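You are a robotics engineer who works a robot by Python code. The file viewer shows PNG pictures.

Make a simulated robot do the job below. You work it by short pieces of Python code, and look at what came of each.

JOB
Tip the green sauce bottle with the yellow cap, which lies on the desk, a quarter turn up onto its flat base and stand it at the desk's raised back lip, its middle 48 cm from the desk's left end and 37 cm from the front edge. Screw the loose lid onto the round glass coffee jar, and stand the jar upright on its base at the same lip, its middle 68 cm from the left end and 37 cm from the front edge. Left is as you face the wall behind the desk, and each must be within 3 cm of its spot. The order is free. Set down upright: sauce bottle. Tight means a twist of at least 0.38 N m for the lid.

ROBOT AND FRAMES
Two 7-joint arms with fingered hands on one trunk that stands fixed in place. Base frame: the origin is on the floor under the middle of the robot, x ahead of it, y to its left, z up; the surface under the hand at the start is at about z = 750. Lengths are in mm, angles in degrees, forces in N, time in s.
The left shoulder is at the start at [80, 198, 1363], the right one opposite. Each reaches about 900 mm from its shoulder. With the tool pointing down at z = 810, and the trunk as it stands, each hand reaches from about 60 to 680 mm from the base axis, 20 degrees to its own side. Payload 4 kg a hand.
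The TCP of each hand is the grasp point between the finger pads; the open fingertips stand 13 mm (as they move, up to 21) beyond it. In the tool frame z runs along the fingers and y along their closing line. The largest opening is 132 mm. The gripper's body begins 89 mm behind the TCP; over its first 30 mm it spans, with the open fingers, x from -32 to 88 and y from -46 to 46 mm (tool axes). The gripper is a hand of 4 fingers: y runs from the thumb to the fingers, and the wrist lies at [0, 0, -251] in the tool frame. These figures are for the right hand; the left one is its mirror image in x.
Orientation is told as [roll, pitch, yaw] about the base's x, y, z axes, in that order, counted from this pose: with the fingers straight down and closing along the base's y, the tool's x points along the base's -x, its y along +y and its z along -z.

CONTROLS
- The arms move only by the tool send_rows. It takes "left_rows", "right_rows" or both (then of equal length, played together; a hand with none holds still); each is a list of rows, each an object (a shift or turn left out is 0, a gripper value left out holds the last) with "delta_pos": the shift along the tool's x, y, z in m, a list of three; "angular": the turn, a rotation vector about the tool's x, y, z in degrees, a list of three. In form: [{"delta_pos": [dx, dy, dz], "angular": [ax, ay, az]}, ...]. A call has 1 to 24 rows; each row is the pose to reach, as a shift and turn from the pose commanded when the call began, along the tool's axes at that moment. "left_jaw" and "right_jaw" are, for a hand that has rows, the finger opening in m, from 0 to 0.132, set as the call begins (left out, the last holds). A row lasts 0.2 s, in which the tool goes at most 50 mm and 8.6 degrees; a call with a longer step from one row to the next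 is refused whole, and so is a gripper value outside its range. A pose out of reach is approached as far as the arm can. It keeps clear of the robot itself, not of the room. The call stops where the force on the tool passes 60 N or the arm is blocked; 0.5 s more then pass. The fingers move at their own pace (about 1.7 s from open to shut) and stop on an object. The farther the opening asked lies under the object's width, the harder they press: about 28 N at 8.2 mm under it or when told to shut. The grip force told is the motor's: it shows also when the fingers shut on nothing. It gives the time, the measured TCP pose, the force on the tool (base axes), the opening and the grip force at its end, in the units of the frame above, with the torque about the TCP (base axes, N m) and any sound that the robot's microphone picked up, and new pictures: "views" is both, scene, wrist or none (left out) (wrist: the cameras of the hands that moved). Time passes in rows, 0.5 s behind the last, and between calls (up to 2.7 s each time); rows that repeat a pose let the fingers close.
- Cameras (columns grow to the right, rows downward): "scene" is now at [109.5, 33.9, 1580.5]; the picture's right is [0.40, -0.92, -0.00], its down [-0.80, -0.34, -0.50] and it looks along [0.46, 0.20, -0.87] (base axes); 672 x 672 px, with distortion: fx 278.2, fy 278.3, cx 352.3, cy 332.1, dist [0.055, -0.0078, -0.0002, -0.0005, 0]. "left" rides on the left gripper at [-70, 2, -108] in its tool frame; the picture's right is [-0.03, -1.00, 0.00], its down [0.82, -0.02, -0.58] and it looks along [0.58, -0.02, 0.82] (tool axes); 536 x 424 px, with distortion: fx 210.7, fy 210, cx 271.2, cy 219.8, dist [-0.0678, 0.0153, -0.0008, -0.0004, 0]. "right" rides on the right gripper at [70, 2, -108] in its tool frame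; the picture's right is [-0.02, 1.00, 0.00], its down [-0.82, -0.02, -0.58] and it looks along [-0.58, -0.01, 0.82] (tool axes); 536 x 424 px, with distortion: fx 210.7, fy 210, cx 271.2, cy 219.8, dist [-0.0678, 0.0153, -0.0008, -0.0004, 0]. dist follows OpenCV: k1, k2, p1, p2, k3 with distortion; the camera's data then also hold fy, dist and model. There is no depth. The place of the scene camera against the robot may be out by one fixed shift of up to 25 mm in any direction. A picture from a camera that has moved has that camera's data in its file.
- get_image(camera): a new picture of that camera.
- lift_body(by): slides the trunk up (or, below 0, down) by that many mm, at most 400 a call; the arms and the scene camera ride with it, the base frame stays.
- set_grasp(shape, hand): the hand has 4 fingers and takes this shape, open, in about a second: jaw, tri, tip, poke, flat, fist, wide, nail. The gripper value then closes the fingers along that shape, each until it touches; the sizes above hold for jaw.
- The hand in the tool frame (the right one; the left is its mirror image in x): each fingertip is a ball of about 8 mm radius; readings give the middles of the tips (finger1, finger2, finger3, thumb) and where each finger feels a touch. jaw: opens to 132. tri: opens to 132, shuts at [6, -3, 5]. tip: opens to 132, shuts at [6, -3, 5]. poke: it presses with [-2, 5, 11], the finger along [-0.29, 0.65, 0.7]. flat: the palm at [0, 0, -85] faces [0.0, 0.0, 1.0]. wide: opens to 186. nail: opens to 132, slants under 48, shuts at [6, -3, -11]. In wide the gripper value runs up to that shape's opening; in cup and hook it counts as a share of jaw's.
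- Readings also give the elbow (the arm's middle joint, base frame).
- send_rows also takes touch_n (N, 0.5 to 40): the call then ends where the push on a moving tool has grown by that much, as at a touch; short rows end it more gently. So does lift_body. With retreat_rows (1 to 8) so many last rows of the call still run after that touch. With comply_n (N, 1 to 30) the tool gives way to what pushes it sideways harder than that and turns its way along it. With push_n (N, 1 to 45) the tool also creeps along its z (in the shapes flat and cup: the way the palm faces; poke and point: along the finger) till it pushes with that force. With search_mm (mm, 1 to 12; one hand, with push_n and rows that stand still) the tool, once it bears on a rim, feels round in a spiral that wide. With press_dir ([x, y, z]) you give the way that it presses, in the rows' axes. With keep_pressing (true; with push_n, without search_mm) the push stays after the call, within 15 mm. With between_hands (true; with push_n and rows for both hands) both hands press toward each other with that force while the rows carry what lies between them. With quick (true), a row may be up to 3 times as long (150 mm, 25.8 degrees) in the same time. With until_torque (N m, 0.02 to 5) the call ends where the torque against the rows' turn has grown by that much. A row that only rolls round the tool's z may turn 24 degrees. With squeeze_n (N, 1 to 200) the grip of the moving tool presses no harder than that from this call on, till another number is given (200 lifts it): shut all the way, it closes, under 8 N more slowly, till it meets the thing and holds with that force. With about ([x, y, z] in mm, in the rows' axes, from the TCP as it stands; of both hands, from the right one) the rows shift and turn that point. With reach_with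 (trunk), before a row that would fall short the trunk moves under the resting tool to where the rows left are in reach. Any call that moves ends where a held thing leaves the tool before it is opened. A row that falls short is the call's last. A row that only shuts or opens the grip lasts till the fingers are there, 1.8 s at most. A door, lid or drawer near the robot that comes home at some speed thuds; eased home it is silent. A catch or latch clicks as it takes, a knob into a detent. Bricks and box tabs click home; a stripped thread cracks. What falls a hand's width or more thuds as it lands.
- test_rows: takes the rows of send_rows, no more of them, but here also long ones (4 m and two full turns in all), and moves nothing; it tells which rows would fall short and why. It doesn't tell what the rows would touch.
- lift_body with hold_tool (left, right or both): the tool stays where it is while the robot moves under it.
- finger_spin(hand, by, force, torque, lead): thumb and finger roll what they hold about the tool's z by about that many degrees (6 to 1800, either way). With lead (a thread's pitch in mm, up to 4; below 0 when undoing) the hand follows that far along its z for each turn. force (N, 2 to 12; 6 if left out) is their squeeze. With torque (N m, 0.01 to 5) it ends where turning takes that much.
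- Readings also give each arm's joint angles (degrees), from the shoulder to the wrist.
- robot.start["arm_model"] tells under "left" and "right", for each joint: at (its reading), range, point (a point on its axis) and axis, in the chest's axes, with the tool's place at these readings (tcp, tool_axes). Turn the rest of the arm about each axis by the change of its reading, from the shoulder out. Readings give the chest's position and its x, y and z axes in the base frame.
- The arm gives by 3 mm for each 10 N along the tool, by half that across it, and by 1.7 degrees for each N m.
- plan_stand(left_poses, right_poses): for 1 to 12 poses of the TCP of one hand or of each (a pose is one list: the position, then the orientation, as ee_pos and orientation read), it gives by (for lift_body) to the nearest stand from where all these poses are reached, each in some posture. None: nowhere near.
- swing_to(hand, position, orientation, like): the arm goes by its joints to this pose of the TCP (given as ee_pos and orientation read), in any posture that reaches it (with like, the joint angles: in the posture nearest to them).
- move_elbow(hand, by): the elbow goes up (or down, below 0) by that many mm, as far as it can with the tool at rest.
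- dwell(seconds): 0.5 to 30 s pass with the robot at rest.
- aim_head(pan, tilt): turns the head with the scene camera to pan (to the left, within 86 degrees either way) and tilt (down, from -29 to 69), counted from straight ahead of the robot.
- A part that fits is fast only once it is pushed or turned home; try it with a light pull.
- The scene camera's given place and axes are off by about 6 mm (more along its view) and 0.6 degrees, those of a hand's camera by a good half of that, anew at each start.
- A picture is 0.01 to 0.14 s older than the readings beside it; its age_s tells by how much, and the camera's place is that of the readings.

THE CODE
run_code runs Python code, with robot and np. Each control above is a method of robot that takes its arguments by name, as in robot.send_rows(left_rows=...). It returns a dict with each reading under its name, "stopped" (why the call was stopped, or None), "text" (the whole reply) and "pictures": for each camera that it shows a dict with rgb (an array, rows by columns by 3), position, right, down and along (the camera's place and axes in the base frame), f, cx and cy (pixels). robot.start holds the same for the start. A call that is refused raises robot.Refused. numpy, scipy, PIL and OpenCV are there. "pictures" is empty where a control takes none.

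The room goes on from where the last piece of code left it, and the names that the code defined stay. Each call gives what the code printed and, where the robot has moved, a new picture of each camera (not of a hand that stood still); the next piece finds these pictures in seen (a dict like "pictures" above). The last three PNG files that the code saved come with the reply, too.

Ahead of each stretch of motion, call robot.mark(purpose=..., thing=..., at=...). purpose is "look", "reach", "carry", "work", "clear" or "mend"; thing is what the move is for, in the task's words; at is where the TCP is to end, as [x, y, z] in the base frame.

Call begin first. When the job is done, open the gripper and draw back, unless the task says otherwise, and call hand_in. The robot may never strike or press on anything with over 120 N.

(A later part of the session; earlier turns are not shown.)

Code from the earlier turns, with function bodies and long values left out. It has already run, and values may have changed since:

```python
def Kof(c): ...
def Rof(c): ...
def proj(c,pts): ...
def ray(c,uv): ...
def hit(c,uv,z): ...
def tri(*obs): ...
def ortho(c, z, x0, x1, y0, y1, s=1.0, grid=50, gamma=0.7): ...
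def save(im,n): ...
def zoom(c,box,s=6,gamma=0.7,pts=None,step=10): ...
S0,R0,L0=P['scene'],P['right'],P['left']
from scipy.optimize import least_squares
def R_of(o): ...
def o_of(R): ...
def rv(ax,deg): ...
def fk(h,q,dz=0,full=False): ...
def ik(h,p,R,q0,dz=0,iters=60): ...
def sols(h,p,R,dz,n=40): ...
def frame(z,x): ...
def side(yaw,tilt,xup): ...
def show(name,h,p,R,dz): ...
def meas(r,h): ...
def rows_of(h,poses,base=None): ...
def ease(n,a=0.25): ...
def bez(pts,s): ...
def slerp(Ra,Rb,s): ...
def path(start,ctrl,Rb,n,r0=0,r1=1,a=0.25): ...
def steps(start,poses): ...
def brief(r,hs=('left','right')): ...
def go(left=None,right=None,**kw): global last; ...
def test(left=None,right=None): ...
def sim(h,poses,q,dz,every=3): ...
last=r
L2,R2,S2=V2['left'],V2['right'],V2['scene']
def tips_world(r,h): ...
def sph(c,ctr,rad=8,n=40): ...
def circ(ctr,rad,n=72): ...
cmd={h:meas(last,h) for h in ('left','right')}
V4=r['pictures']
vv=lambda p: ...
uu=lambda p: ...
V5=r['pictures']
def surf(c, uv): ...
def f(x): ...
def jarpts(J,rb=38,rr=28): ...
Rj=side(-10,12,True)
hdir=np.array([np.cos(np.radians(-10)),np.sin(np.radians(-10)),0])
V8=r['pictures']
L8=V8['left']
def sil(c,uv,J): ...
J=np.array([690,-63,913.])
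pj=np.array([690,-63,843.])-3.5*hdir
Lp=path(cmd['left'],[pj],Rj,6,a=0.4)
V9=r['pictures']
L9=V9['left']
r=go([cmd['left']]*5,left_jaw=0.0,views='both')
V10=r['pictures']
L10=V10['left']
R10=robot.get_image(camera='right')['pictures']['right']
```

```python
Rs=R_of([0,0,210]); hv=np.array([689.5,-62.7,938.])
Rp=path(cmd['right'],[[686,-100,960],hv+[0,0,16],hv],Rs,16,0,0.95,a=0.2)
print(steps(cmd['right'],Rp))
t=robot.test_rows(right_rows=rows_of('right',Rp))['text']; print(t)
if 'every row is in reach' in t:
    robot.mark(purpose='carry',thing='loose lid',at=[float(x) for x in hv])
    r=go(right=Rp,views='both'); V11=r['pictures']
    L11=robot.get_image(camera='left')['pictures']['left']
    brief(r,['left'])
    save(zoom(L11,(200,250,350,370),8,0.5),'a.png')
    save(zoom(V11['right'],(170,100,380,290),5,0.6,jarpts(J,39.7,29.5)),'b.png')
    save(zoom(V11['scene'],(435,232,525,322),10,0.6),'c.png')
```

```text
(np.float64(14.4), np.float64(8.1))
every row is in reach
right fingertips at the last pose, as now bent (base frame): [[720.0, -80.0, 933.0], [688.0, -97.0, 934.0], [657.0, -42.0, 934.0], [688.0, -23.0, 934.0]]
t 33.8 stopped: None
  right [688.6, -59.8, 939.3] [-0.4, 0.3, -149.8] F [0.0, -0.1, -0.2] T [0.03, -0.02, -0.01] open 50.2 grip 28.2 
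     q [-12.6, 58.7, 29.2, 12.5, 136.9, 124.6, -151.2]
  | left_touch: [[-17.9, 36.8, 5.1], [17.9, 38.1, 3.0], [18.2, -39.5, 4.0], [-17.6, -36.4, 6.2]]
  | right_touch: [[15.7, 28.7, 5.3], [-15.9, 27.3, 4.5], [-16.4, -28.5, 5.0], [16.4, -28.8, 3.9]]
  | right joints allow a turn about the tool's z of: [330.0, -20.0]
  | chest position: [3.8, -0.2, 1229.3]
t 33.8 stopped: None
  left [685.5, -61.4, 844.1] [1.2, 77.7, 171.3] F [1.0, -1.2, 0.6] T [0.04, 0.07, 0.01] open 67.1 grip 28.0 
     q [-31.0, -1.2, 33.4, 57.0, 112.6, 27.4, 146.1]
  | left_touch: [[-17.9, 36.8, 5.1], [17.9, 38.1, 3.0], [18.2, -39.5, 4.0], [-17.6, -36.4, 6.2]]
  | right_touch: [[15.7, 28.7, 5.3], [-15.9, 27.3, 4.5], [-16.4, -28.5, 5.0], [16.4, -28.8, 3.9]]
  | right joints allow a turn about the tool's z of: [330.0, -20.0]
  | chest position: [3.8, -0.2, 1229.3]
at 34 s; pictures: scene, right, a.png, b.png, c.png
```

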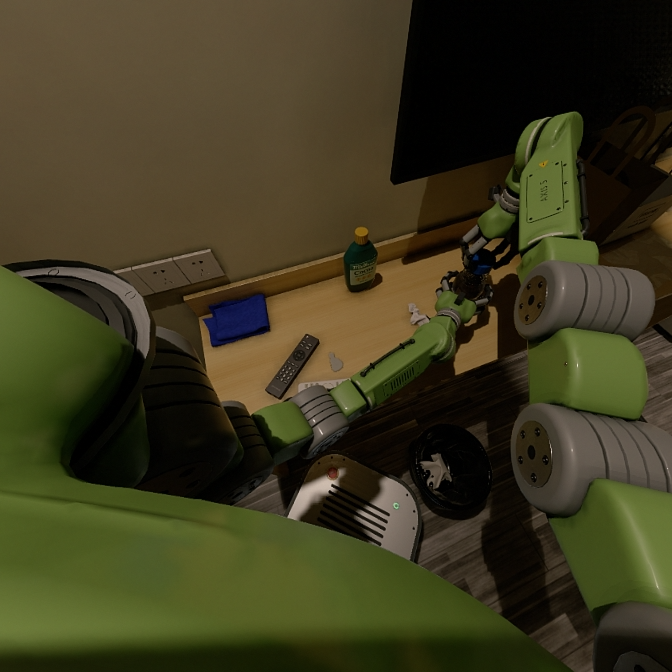

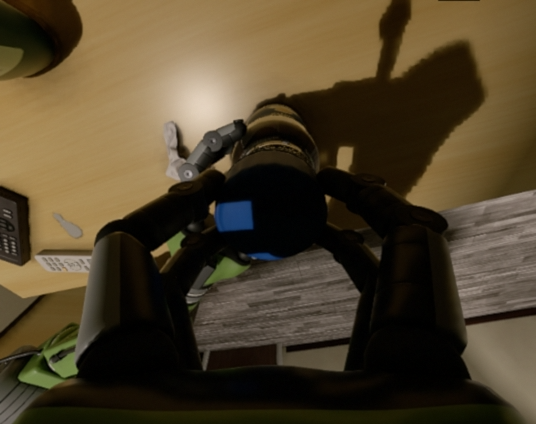

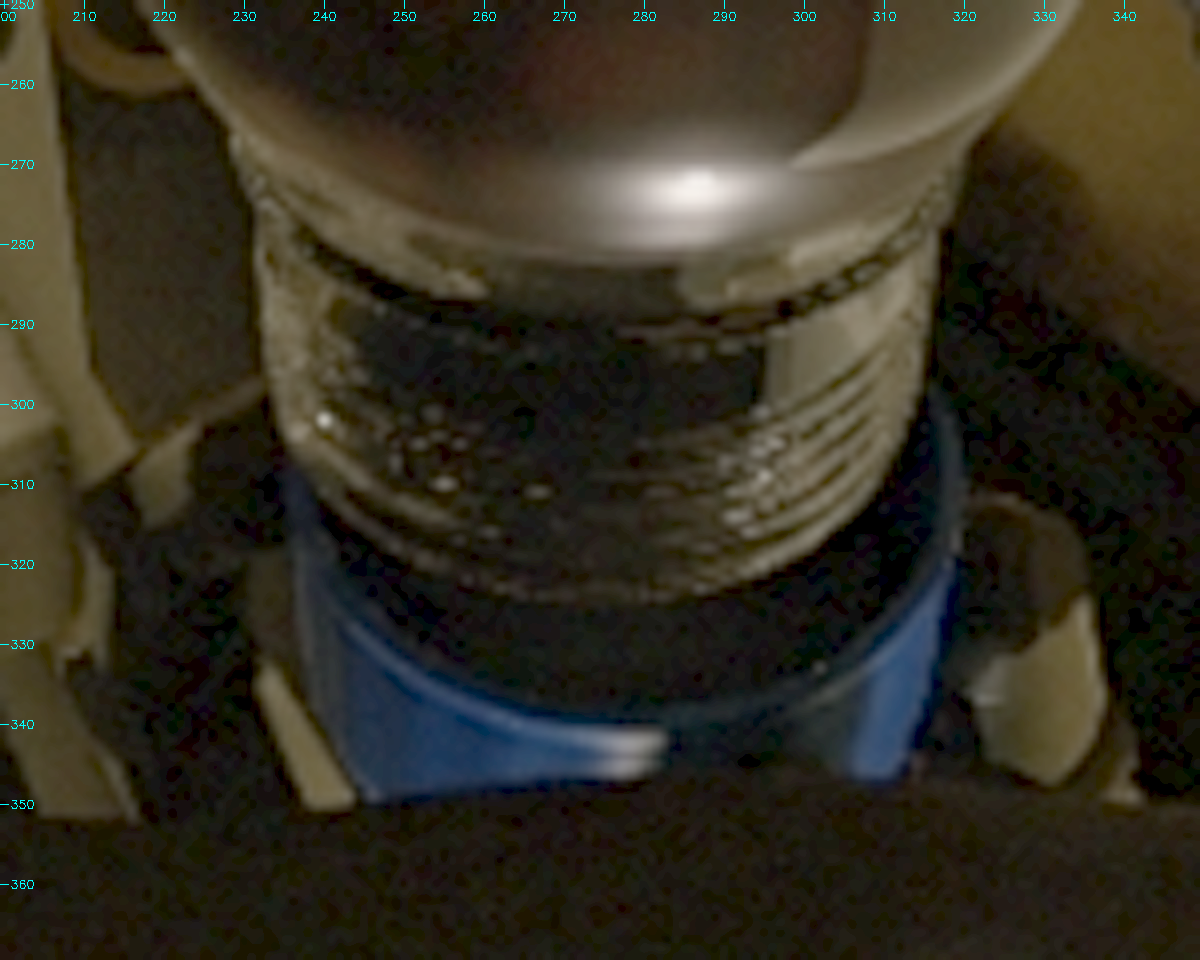

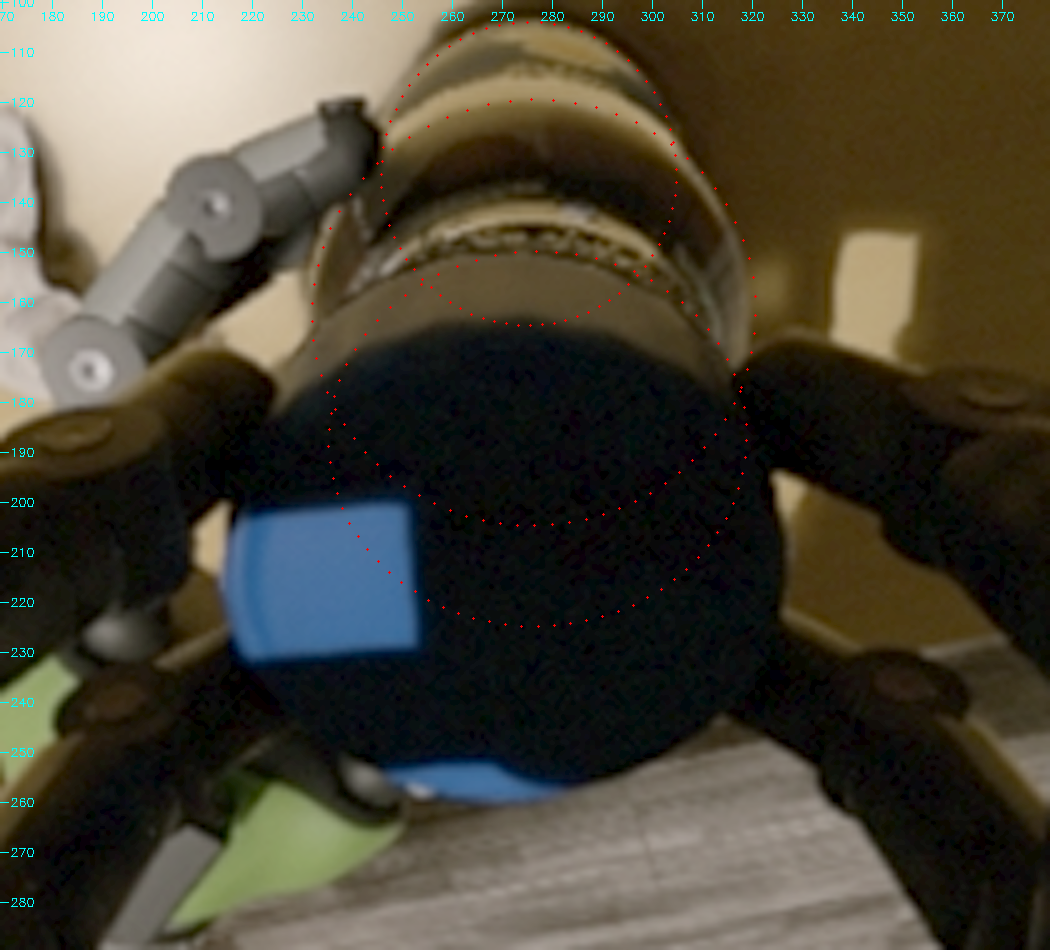

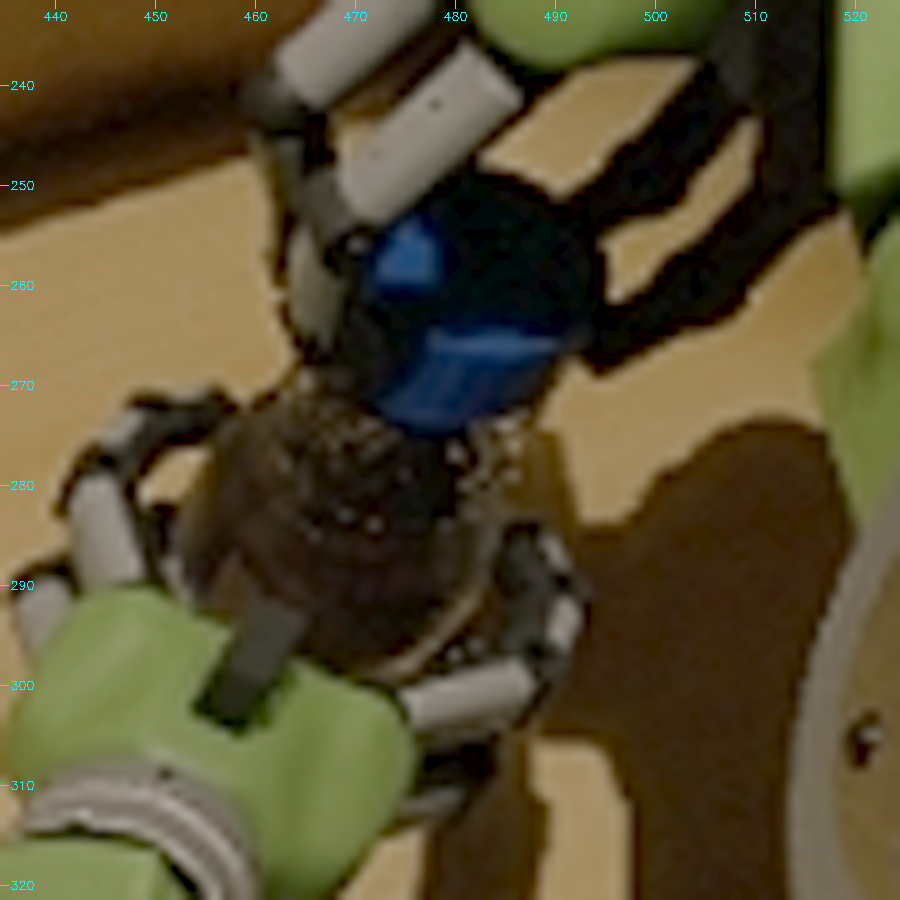

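```python
def fitc(c,uvs,z):
    Q=np.array([hit(c,uv,z)[:2] for uv in uvs])
    s=least_squares(lambda x:np.linalg.norm(Q-x[:2],axis=1)-x[2],[690,-62,30]); return s.x.round(1),np.abs(s.fun).max().round(2)
rim=[(234.5,304),(238,311),(245,317),(255,322),(265,324.3),(275,325),(285,324.3),(295,321.5),(305,315.5),(311,309),(314,302)]
lidb=[(235.3,308),(237.5,320),(242,328),(250,335),(260,339.5),(272,341.7),(282,341.5),(295,338.5),(305,333.5),(313,326.5),(318.5,318),(320.3,309),(318,301)]
for z in (909,911,913,915): print('rim',z,fitc(L11,rim,z))
for z in (919,922,925): print('lid',z,fitc(L11,lidb,z))
R11=V11['right']
lt=[(214.5,215),(219,234),(232,247),(250,257),(270,260),(290,256),(312,243),(325,222),(326.5,210),(300,171),(272,164),(245,171)]
for z in (943,945,947): print('lid top by right cam',z,fitc(R11,lt,z))
# jar body centre in right cam
for a,b in [((230.5,158),(319,156))]: print(sil(R11,a,J),sil(R11,b,J))
print(fitc(R11,[(250,118),(258,109),(275,103.5),(290,107),(300,119)],753))
test(right=[meas(last,'right')]); print(np.round(tips_world(last,'right'),1),np.mean(tips_world(last,'right'),0))
```

```text
rim 909 (array([687.2, -58.5,  30.2]), np.float64(0.36))
rim 911 (array([689.4, -58.8,  30.7]), np.float64(0.36))
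rim 913 (array([691.6, -59.1,  31.3]), np.float64(0.37))
rim 915 (array([693.8, -59.4,  31.8]), np.float64(0.37))
lid 919 (array([685.3, -55.2,  31.7]), np.float64(0.91))
lid 922 (array([688.3, -55.6,  32.5]), np.float64(0.94))
lid 925 (array([691.3, -55.9,  33.3]), np.float64(0.96))
lid top by right cam 943 (array([684.7, -60.5,  33.9]), np.float64(0.9))
lid top by right cam 945 (array([686. , -59.8,  33.3]), np.float64(0.89))
lid top by right cam 947 (array([687.2, -59.2,  32.6]), np.float64(0.87))
(np.float64(901.1), np.float64(-38.6)) (np.float64(897.0), np.float64(36.5))
(array([691.9, -61.2,  38.1]), np.float64(0.57))
every row is in reach
right fingertips at the last pose, as now bent (base frame): [[720.0, -77.0, 934.0], [688.0, -94.0, 935.0], [656.0, -40.0, 934.0], [687.0, -20.0, 936.0]]
[[720.7 -78.8 934.6]
 [688.1 -95.5 934.8]
 [657.3 -42.2 934.2]
 [688.6 -21.1 935.1]] [688.68 -59.4  934.68]
at 34 s; pictures: scene
```

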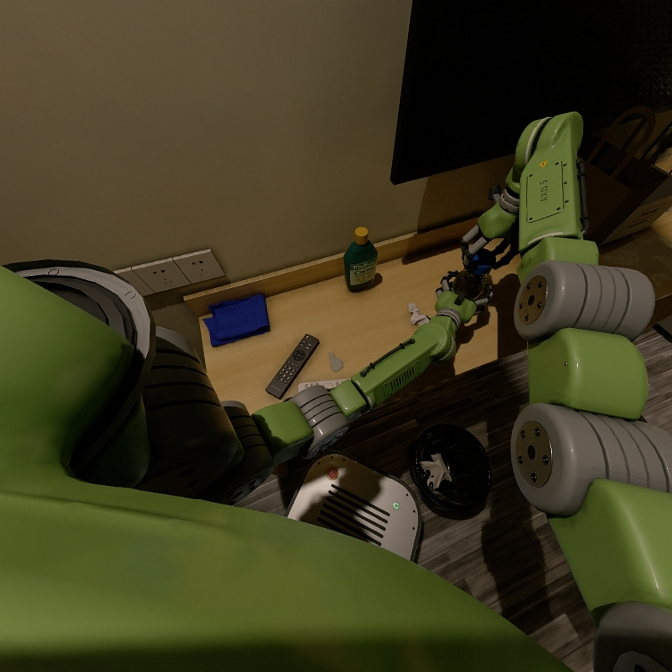

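```python
cmd['right']=meas(last,'right'); p0,R0c=cmd['right']
Rl=slerp(R0c,R_of([0,0,210.2]),0.7)
c0=p0+[1.5,-3.2,0]
Rp=[(c0+[0,0,-1],Rl),(c0+[0,0,-4],Rl)]+[(c0+[0,0,-4-2*i],Rl) for i in range(1,13)]
robot.mark(purpose='carry',thing='loose lid',at=[690.,-63.,920.])
r=go(right=Rp,touch_n=3.5,views='both'); V12=r['pictures']; brief(r,['left'])
L12=robot.get_image(camera='left')['pictures']['left']
save(zoom(L12,(200,250,350,370),8,0.5),'a.png')
```

```text
t 35.8 stopped: stopped in row 7 (right hand): the force on the tool changed by as much as was asked; the commanded pose now lies on the row's line, as far along as the tool got
  right [689.2, -63.3, 929.7] [-0.1, 0.2, -149.8] F [-0.7, 1.0, 0.6] T [0.04, 0.02, 0.0] open 50.2 grip 28.2 
     q [-12.4, 58.4, 28.1, 13.1, 137.3, 123.3, -150.6]
  | left_touch: [[-17.7, 36.9, 4.3], [18.2, 37.7, 3.3], [17.9, -40.2, 4.5], [-17.5, -35.6, 6.1]]
  | right_touch: [[16.4, 29.7, 5.8], [-15.7, 27.2, 5.1], [-15.8, -27.4, 4.7], [15.8, -28.7, 4.0]]
  | right joints allow a turn about the tool's z of: [330.0, -20.0]
  | chest position: [3.7, -0.2, 1229.2]
  | stopped in row 7 (right hand): the force on the tool changed by as much as was asked; the commanded pose now lies on the row's line, as far along as the tool got
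t 35.8 stopped: stopped in row 7 (right hand): the force on the tool changed by as much as was asked; the commanded pose now lies on the row's line, as far along as the tool got
  left [685.6, -61.3, 844.0] [0.9, 77.8, 171.0] F [1.2, -0.7, -0.2] T [0.05, 0.06, 0.0] open 67.1 grip 28.2 
     q [-31.0, -1.2, 33.5, 57.0, 112.7, 27.4, 146.0]
  | left_touch: [[-17.7, 36.9, 4.3], [18.2, 37.7, 3.3], [17.9, -40.2, 4.5], [-17.5, -35.6, 6.1]]
  | right_touch: [[16.4, 29.7, 5.8], [-15.7, 27.2, 5.1], [-15.8, -27.4, 4.7], [15.8, -28.7, 4.0]]
  | right joints allow a turn about the tool's z of: [330.0, -20.0]
  | chest position: [3.7, -0.2, 1229.2]
  | stopped in row 7 (right hand): the force on the tool changed by as much as was asked; the commanded pose now lies on the row's line, as far along as the tool got
at 36 s; pictures: scene, right, a.png
```

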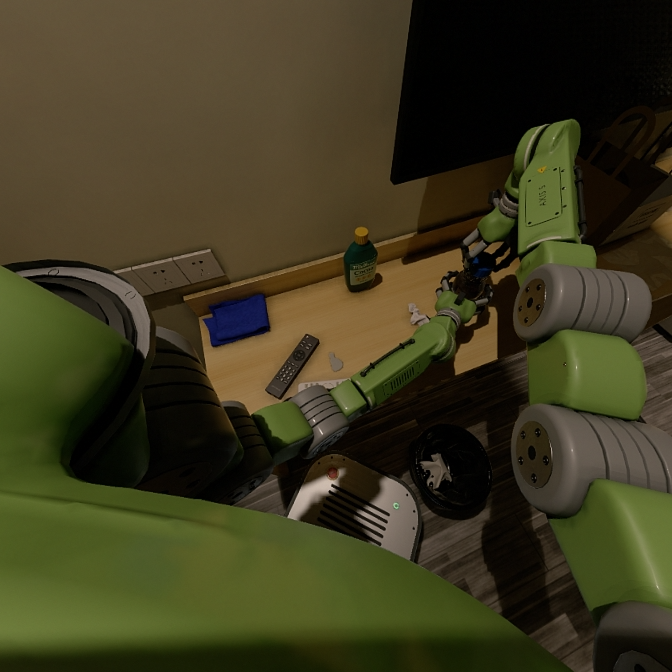

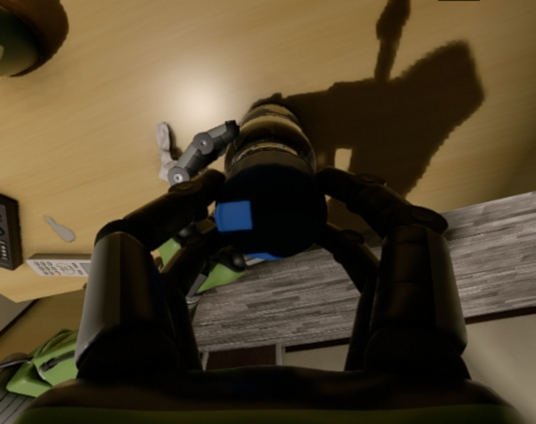

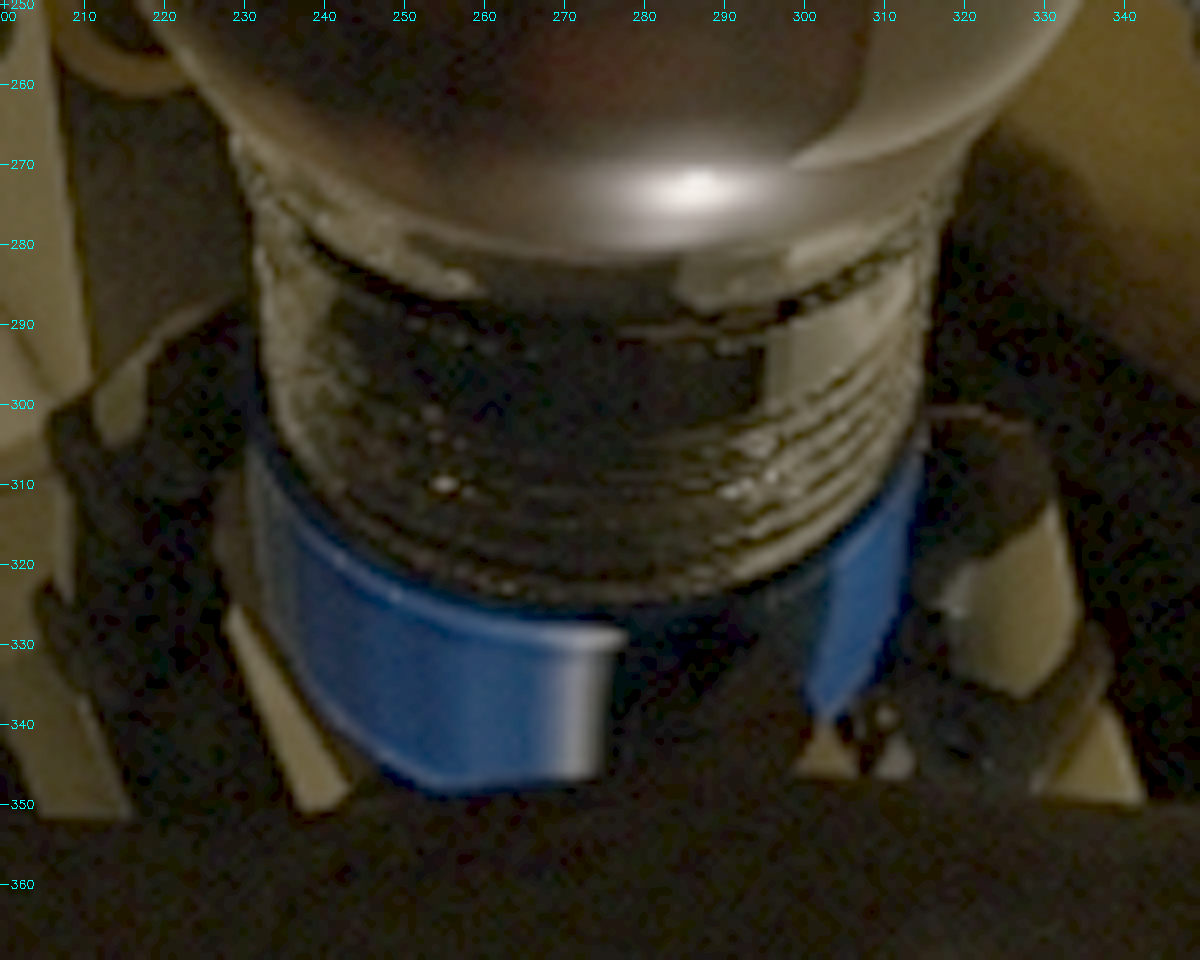

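```python
lidb=[(230.3,298),(232,307),(238,316),(248,323.5),(260,327.5),(272,329),(290,326.5),(303,319),(310,312),(315,304)]
for z in (910,911,912.4,914): print('lid',z,fitc(L12,lidb,z),'rim',fitc(L12,rim,z))
p,R=meas(last,'right')
print(np.mean([p+R@np.array(t) for t in last['right_touch']],0), np.mean([meas(last,'left')[0]+meas(last,'left')[1]@np.array(t) for t in last['left_touch']],0))
save(zoom(V12['right'],(200,100,350,200),8,0.6),'a.png')
save(zoom(L12,(215,270,335,350),10,0.35),'b.png')
```

```text
lid 910 (array([685.9, -59. ,  30.7]), np.float64(0.68)) rim (array([688.5, -58.7,  30.5]), np.float64(0.35))
lid 911 (array([687. , -59.2,  31. ]), np.float64(0.69)) rim (array([689.6, -58.8,  30.7]), np.float64(0.36))
lid 912.4 (array([688.5, -59.4,  31.4]), np.float64(0.7)) rim (array([691.1, -59. ,  31.1]), np.float64(0.36))
lid 914 (array([690.3, -59.6,  31.8]), np.float64(0.71)) rim (array([692.9, -59.3,  31.6]), np.float64(0.37))
[689.46 -63.37 924.8 ] [690.08 -61.78 843.26]
at 36 s; pictures: a.png, b.png
```

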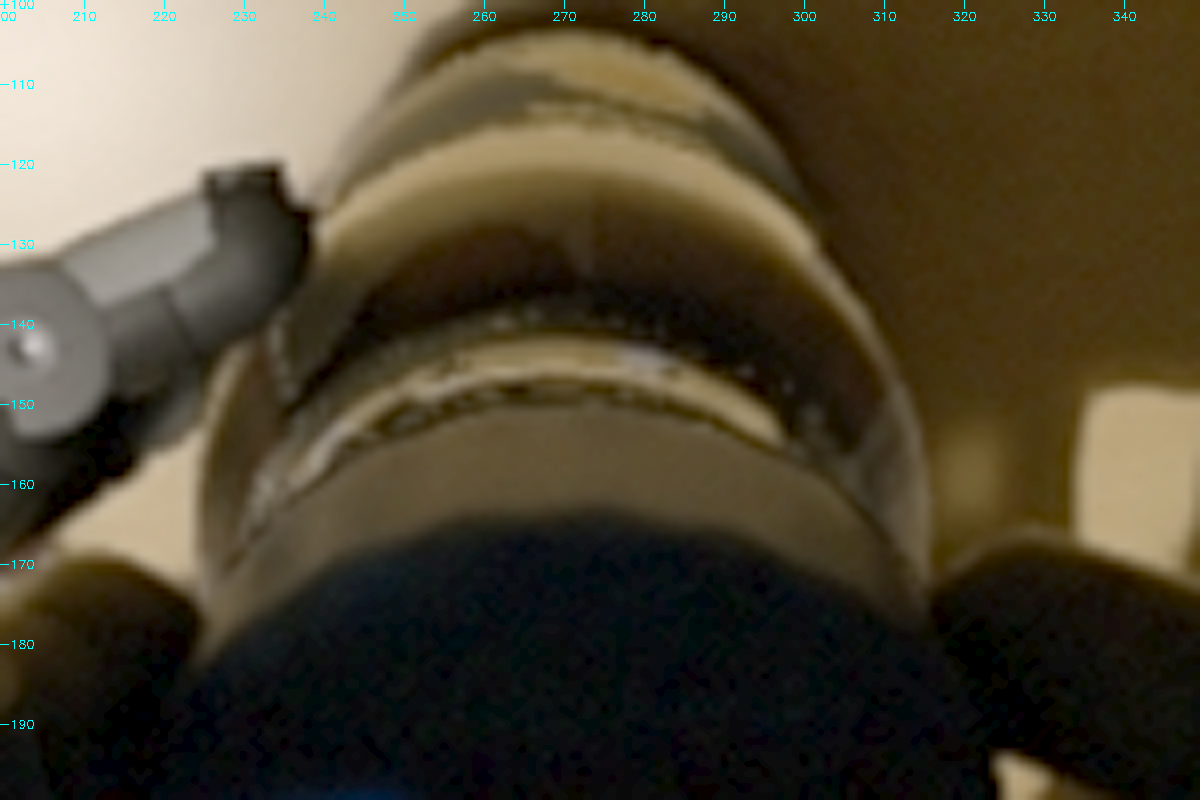

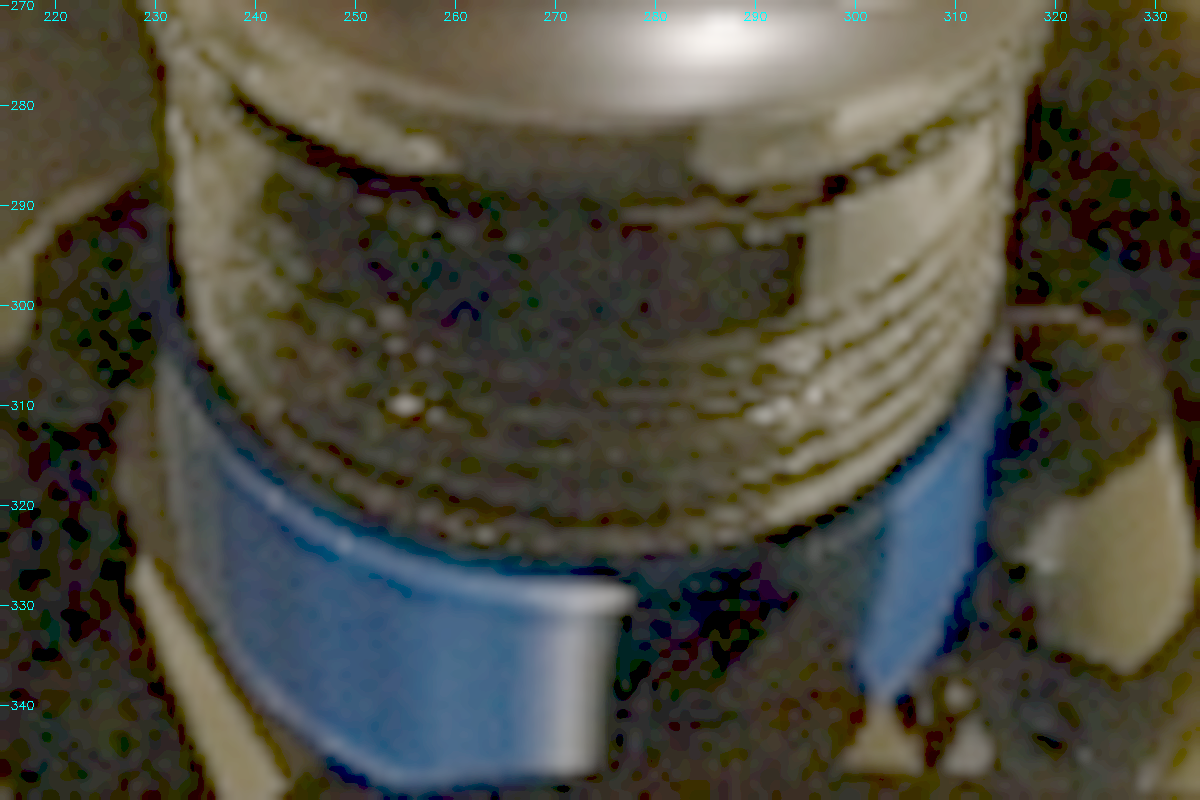

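```python
p0,R0c=cmd['right']
Rp=[(p0+[0.7,0.6,0],R0c)]+[(p0+[1.1,0.9,0],R0c)]*4
robot.mark(purpose='work',thing='loose lid onto the coffee jar',at=[690.,-62.5,924.])
r=go(right=Rp,push_n=6,views='wrist'); brief(r,['left'])
L13=robot.get_image(camera='left')['pictures']['left']
save(zoom(L13,(200,250,350,370),8,0.5),'a.png')
```

```text
t 37.3 stopped: None
  right [690.0, -63.4, 928.6] [-0.2, 0.3, -149.7] F [-1.6, -1.0, 5.9] T [0.14, 0.17, 0.01] open 50.2 grip 27.8 
     q [-12.4, 59.4, 26.6, 13.2, 137.8, 122.7, -150.3]
  | left_mean force: [1.86, 0.57, 0.18]
  | left_touch: [[-18.8, 37.0, 4.5], [17.4, 37.6, 3.8], [18.8, -39.8, 3.4], [-18.7, -35.5, 6.5]]
  | right_mean force: [-1.56, -1.24, 5.21]
  | right_touch: [[16.2, 29.3, 4.7], [-15.9, 27.0, 4.0], [-15.9, -28.4, 3.5], [15.9, -28.5, 3.6]]
  | right joints allow a turn about the tool's z of: [330.0, -20.0]
  | chest position: [3.5, -0.9, 1230.1]
t 37.3 stopped: None
  left [686.2, -61.2, 844.9] [1.7, 77.6, 171.6] F [1.2, 0.7, 0.0] T [0.01, 0.14, -0.01] open 67.1 grip 27.4 
     q [-30.9, -1.1, 33.4, 56.9, 112.9, 27.3, 146.1]
  | left_mean force: [1.86, 0.57, 0.18]
  | left_touch: [[-18.8, 37.0, 4.5], [17.4, 37.6, 3.8], [18.8, -39.8, 3.4], [-18.7, -35.5, 6.5]]
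  | right_mean force: [-1.56, -1.24, 5.21]
  | right_touch: [[16.2, 29.3, 4.7], [-15.9, 27.0, 4.0], [-15.9, -28.4, 3.5], [15.9, -28.5, 3.6]]
  | right joints allow a turn about the tool's z of: [330.0, -20.0]
  | chest position: [3.5, -0.9, 1230.1]
at 37 s; pictures: scene, a.png
```

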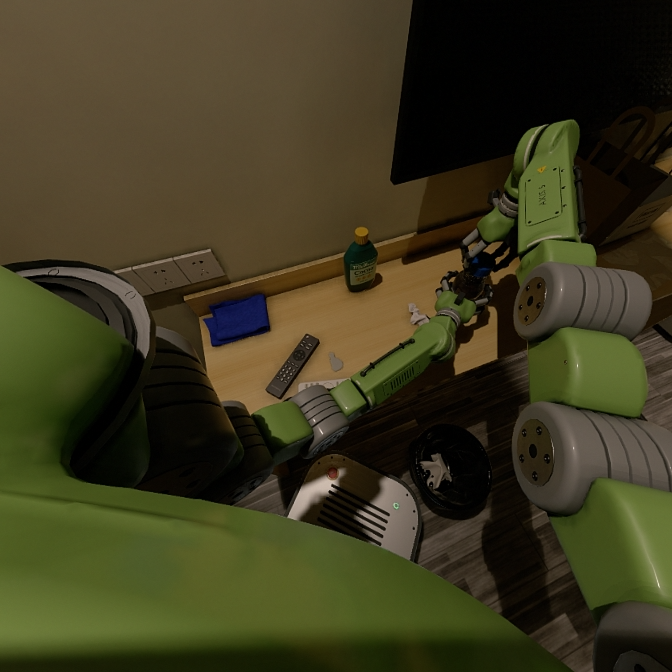

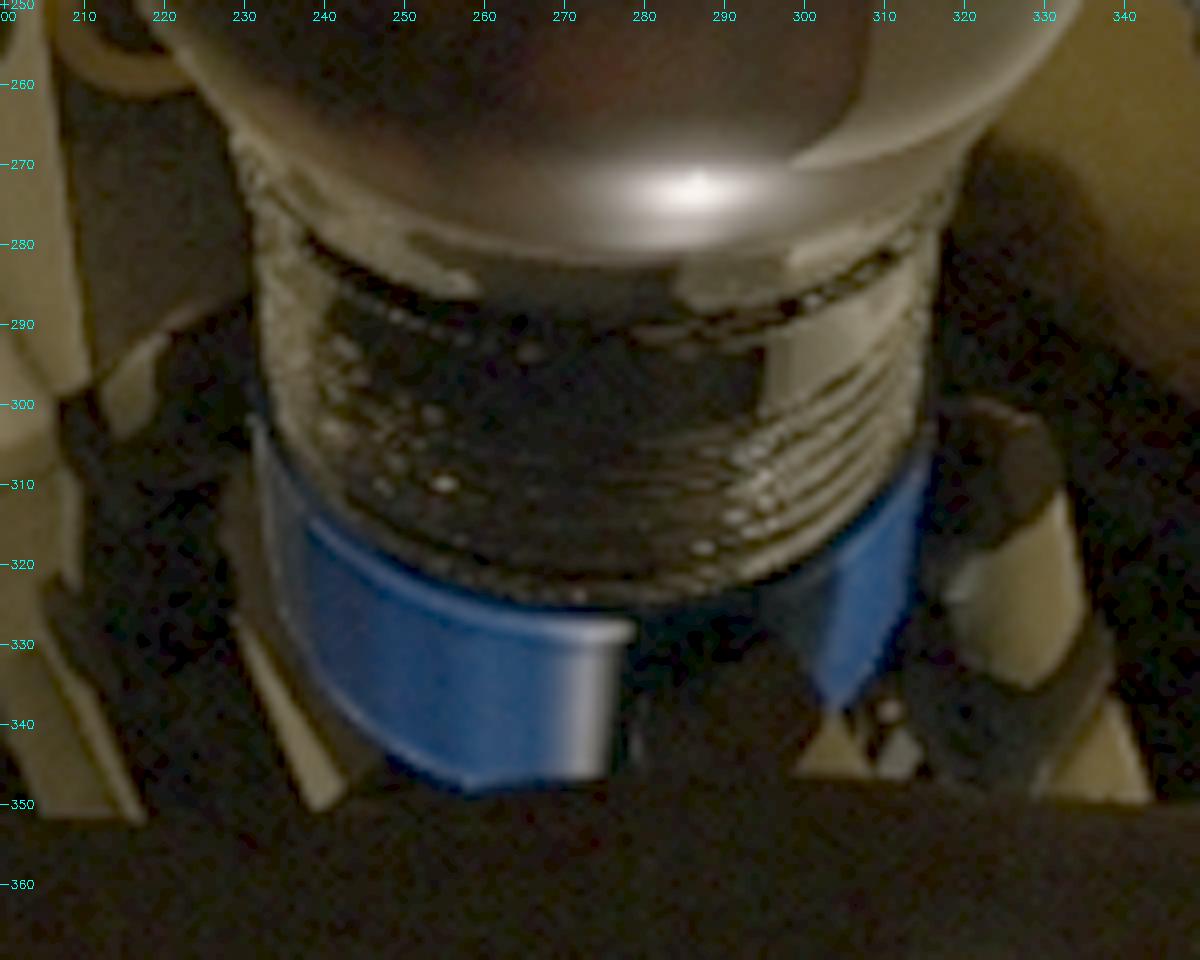

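```python
robot.mark(purpose='work',thing='loose lid onto the coffee jar',at=[690.,-62.5,920.])
r=go(right=[cmd['right']]*3,push_n=8,search_mm=3,views='wrist'); brief(r,['left'])
L14=robot.get_image(camera='left')['pictures']['left']
save(zoom(L14,(200,250,350,370),8,0.5),'a.png')
```

```text
t 45.1 stopped: stopped in row 3 (right hand): it sank and bears again, or is held from two sides; the commanded pose is now the measured one
  right [688.0, -64.8, 911.7] [4.6, 3.3, -150.7] F [0.7, -0.1, 0.5] T [0.01, 0.03, 0.01] open 50.2 grip 28.0 
     q [-13.8, 47.8, 35.7, 19.0, 134.9, 121.1, -147.4]
  | left_mean force: [1.53, -0.53, 0.11]
  | left_touch: [[-18.2, 37.5, 4.7], [18.0, 38.0, 4.3], [18.2, -40.4, 4.1], [-16.6, -36.1, 5.8]]
  | right_mean force: [-1.54, 0.64, 4.35]
  | right_touch: [[16.1, 28.9, 3.8], [-15.9, 26.7, 3.8], [-15.7, -28.5, 4.3], [16.3, -29.2, 4.0]]
  | right joints allow a turn about the tool's z of: [330.0, -30.0]
  | the right tool went since the first touch: [-1.8, -0.7, -16.8]
  | chest position: [3.7, -0.7, 1230.0]
  | stopped in row 3 (right hand): it sank and bears again, or is held from two sides; the commanded pose is now the measured one
t 45.1 stopped: stopped in row 3 (right hand): it sank and bears again, or is held from two sides; the commanded pose is now the measured one
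  left [686.7, -62.5, 843.8] [1.2, 77.3, 171.2] F [-0.5, 0.1, 2.1] T [-0.04, 0.14, 0.0] open 67.1 grip 27.5 
     q [-30.9, -1.0, 33.9, 56.3, 113.6, 27.5, 145.1]
  | left_mean force: [1.53, -0.53, 0.11]
  | left_touch: [[-18.2, 37.5, 4.7], [18.0, 38.0, 4.3], [18.2, -40.4, 4.1], [-16.6, -36.1, 5.8]]
  | right_mean force: [-1.54, 0.64, 4.35]
  | right_touch: [[16.1, 28.9, 3.8], [-15.9, 26.7, 3.8], [-15.7, -28.5, 4.3], [16.3, -29.2, 4.0]]
  | right joints allow a turn about the tool's z of: [330.0, -30.0]
  | the right tool went since the first touch: [-1.8, -0.7, -16.8]
  | chest position: [3.7, -0.7, 1230.0]
  | stopped in row 3 (right hand): it sank and bears again, or is held from two sides; the commanded pose is now the measured one
at 45 s; pictures: scene, right, a.png
```

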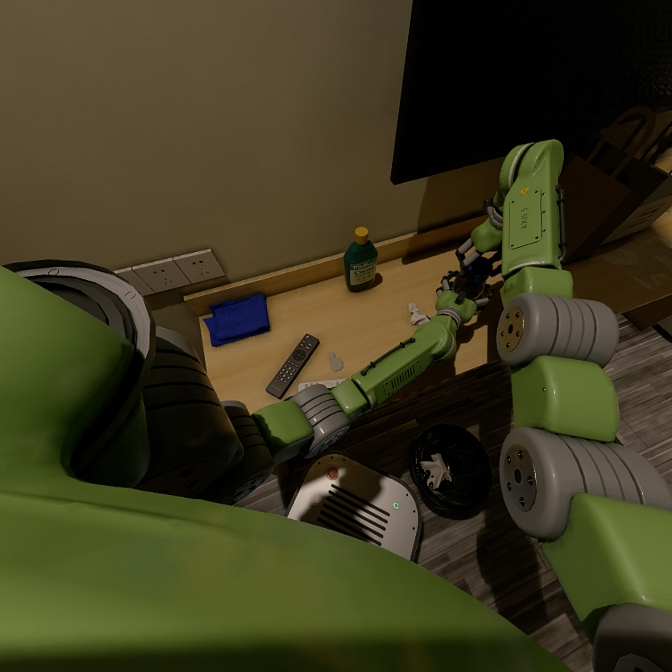

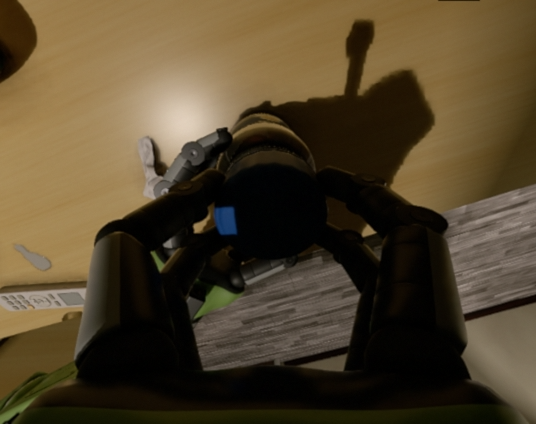

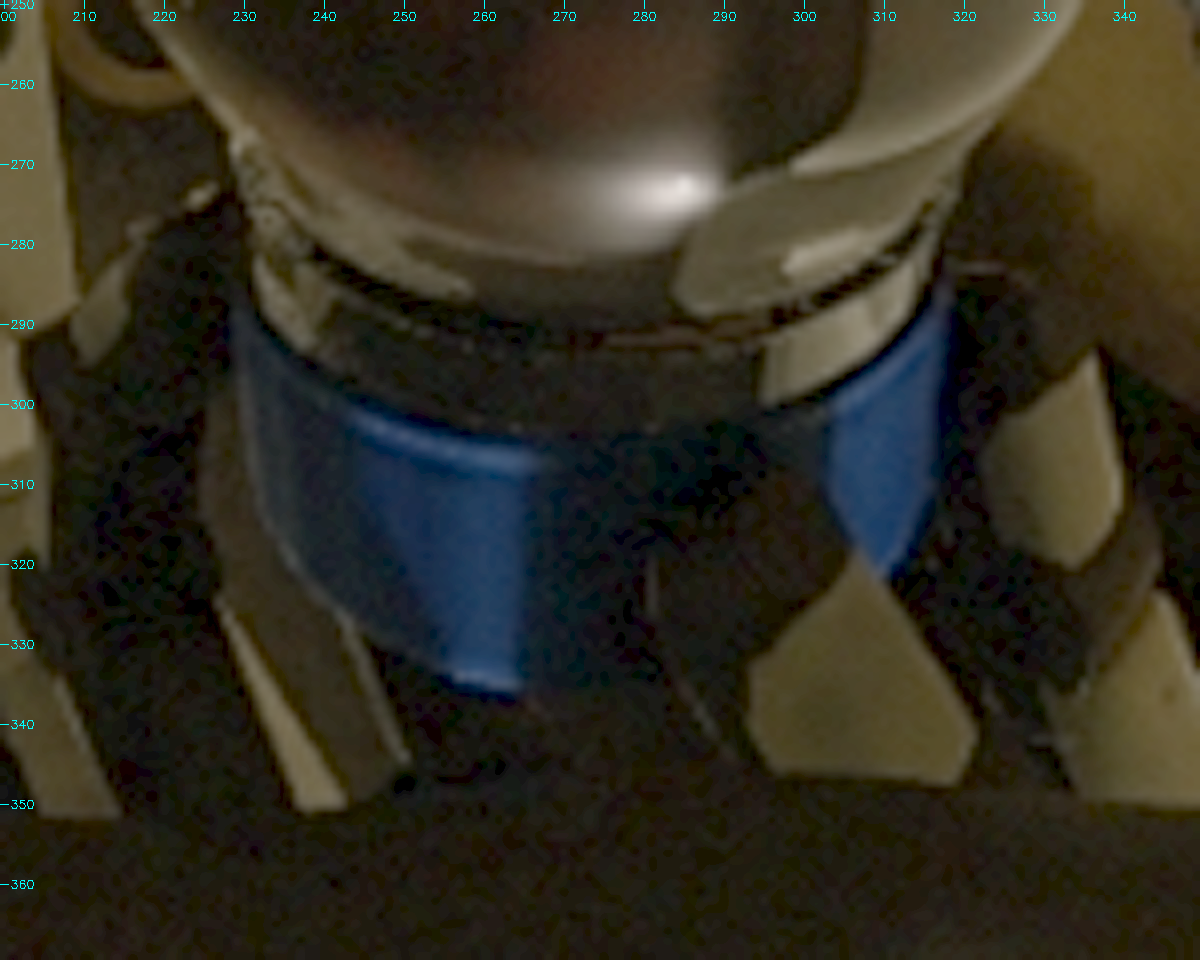

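```python
p0,R0c=cmd['right']; piv=p0+11*R0c[:,2]
Rlv=R_of([0,0,-150.7])
Rp=[]
for s_ in (0.25,0.5,0.75,1,1,1):
    Rr=slerp(R0c,Rlv,s_); Rp.append((piv-11*Rr[:,2]+np.array([0,0.6,0])*s_,Rr))
robot.mark(purpose='work',thing='loose lid, set level on the coffee jar',at=[689.,-64.5,911.])
r=go(right=Rp,push_n=4,views='both'); brief(r,['left'])
L15=robot.get_image(camera='left')['pictures']['left']
save(zoom(L15,(200,250,350,370),8,0.5),'a.png')
```

```text
t 46.8 stopped: None
  right [690.3, -63.2, 909.7] [-0.1, 0.4, -150.8] F [-2.1, -1.7, 4.7] T [0.03, -0.04, 0.05] open 50.2 grip 28.3 
     q [-12.4, 57.7, 25.5, 14.8, 139.0, 120.3, -147.9]
  | left_mean force: [1.42, 0.18, 2.53]
  | left_touch: [[-18.8, 36.8, 4.3], [17.9, 37.8, 2.8], [18.5, -40.1, 4.5], [-16.7, -37.8, 5.6]]
  | right_mean force: [-1.92, -1.31, 3.44]
  | right_touch: [[16.4, 29.1, 4.2], [-16.1, 27.4, 4.0], [-16.1, -28.1, 4.1], [15.2, -28.6, 4.3]]
  | right joints allow a turn about the tool's z of: [320.0, -20.0]
  | chest position: [3.3, -1.0, 1230.1]
t 46.8 stopped: None
  left [687.2, -62.6, 843.7] [1.4, 77.3, 171.3] F [2.0, 1.1, 2.9] T [0.0, 0.21, 0.01] open 67.1 grip 28.0 
     q [-30.8, -0.8, 33.8, 56.2, 113.7, 27.4, 145.2]
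  | left_mean force: [1.42, 0.18, 2.53]
  | left_touch: [[-18.8, 36.8, 4.3], [17.9, 37.8, 2.8], [18.5, -40.1, 4.5], [-16.7, -37.8, 5.6]]
  | right_mean force: [-1.92, -1.31, 3.44]
  | right_touch: [[16.4, 29.1, 4.2], [-16.1, 27.4, 4.0], [-16.1, -28.1, 4.1], [15.2, -28.6, 4.3]]
  | right joints allow a turn about the tool's z of: [320.0, -20.0]
  | chest position: [3.3, -1.0, 1230.1]
at 47 s; pictures: scene, right, a.png
```

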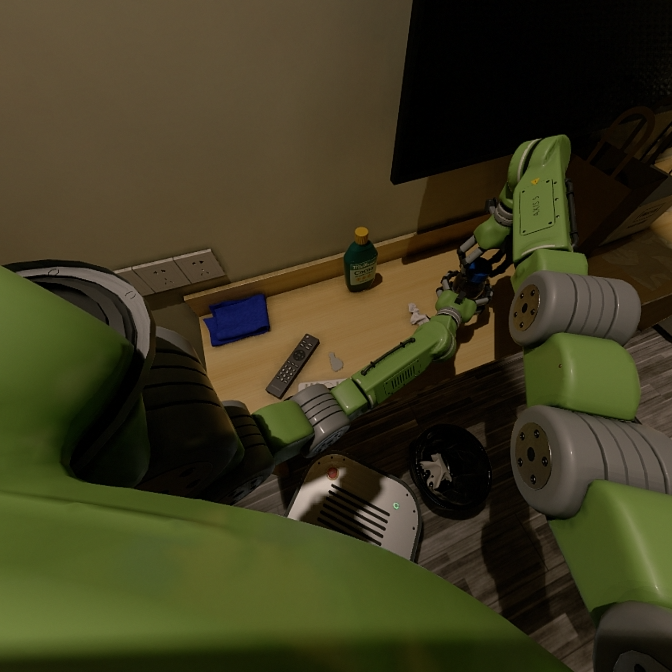

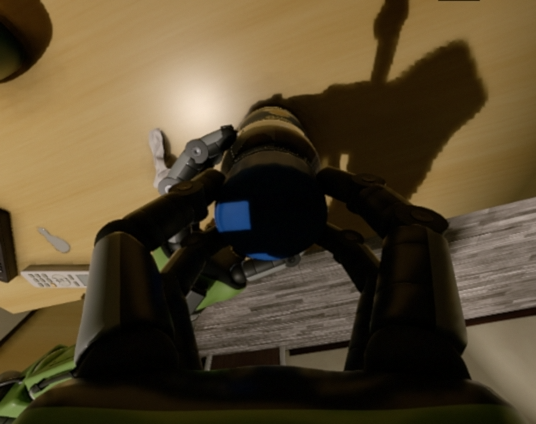

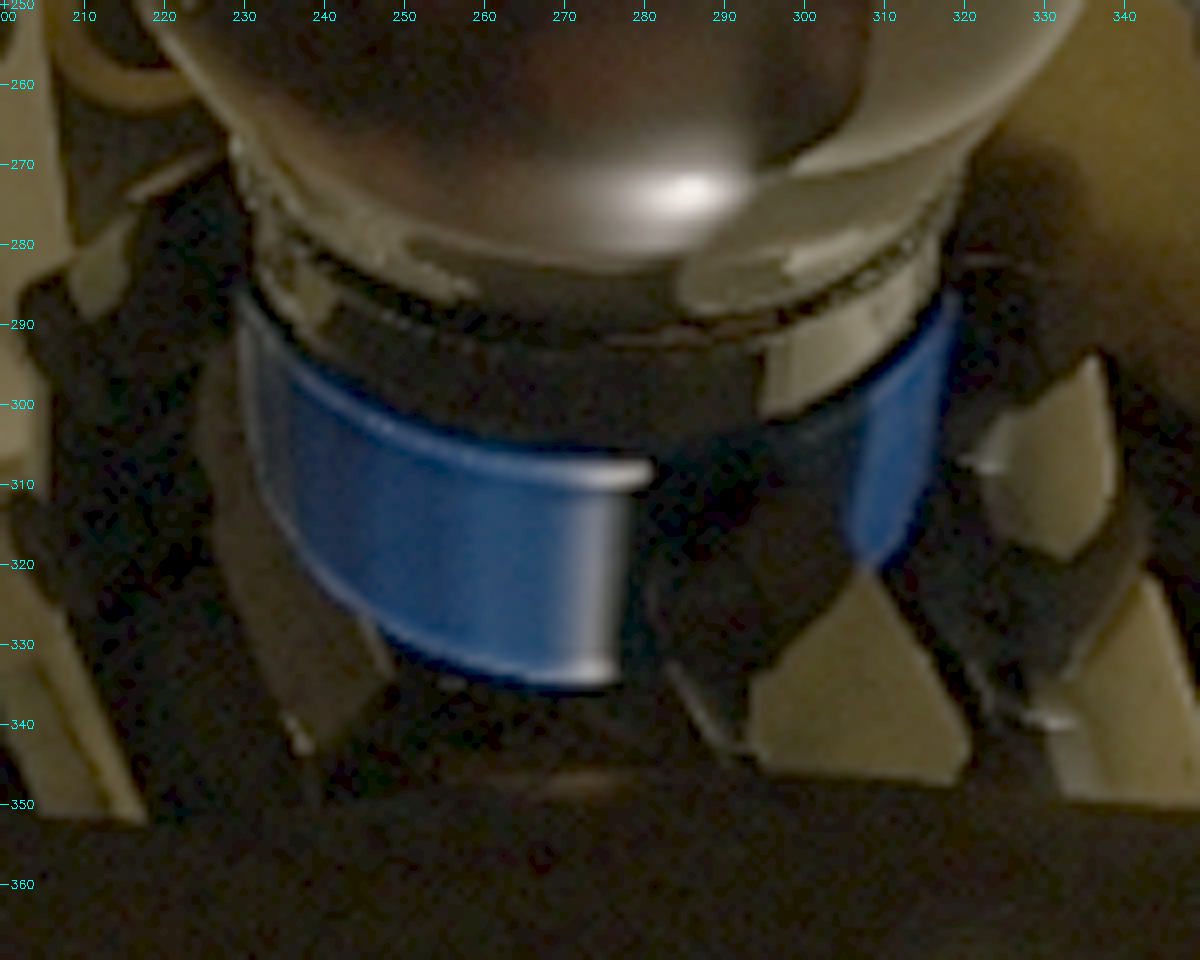

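```python
def turn(angles,**kw):
    global last
    r=robot.send_rows(right_rows=[{'delta_pos':[0,0,0],'angular':[0,0,float(a)]} for a in angles],**kw); last=r
    cmd['right']=meas(r,'right'); brief(r); return r
ang=np.cumsum([8]+[15]*13+[12,10]+[9]*8); print(ang)
robot.mark(purpose='work',thing='lid of the coffee jar: screw on clockwise',at=[690.,-63.,907.])
r=turn(ang,push_n=4,until_torque=0.3,views='both')
L16=robot.get_image(camera='left')['pictures']['left']
save(np.hstack([zoom(L15,(180,0,390,360),3,0.5,step=20),zoom(L16,(180,0,390,360),3,0.5,step=20)]),'a.png')
```

```text
[  8  23  38  53  68  83  98 113 128 143 158 173 188 203 215 225 234 243 252 261 270 279 288 297]
t 51.5 stopped: stopped in row 22 (right hand): the torque grew by the amount asked; the commanded pose is now the measured one
  left [686.6, -62.8, 843.8] [1.7, 76.9, 171.4] F [0.6, 1.5, 2.6] T [0.06, 0.15, 0.35] open 67.1 grip 27.8 
     q [-30.9, -1.2, 34.4, 56.1, 114.4, 27.6, 144.4]
  right [692.2, -62.9, 906.5] [0.0, -0.3, -49.5] F [-0.9, -1.2, 0.0] T [0.05, 0.06, -0.35] open 50.2 grip 27.4 
     q [-12.4, 65.0, -1.9, 42.2, 130.9, 132.8, 102.9]
  | left_touch: [[-16.4, 37.1, 5.5], [18.3, 38.0, 3.9], [17.5, -39.6, 3.4], [-17.1, -37.2, 5.8]]
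  | right_touch: [[15.4, 29.7, 4.3], [-16.4, 26.7, 4.1], [-16.7, -27.9, 3.7], [15.5, -28.9, 4.6]]
  | right joints allow a turn about the tool's z of: [70.0, -280.0]
  | chest position: [4.4, 0.1, 1229.5]
  | stopped in row 22 (right hand): the torque grew by the amount asked; the commanded pose is now the measured one
at 52 s; pictures: scene, right, a.png
```

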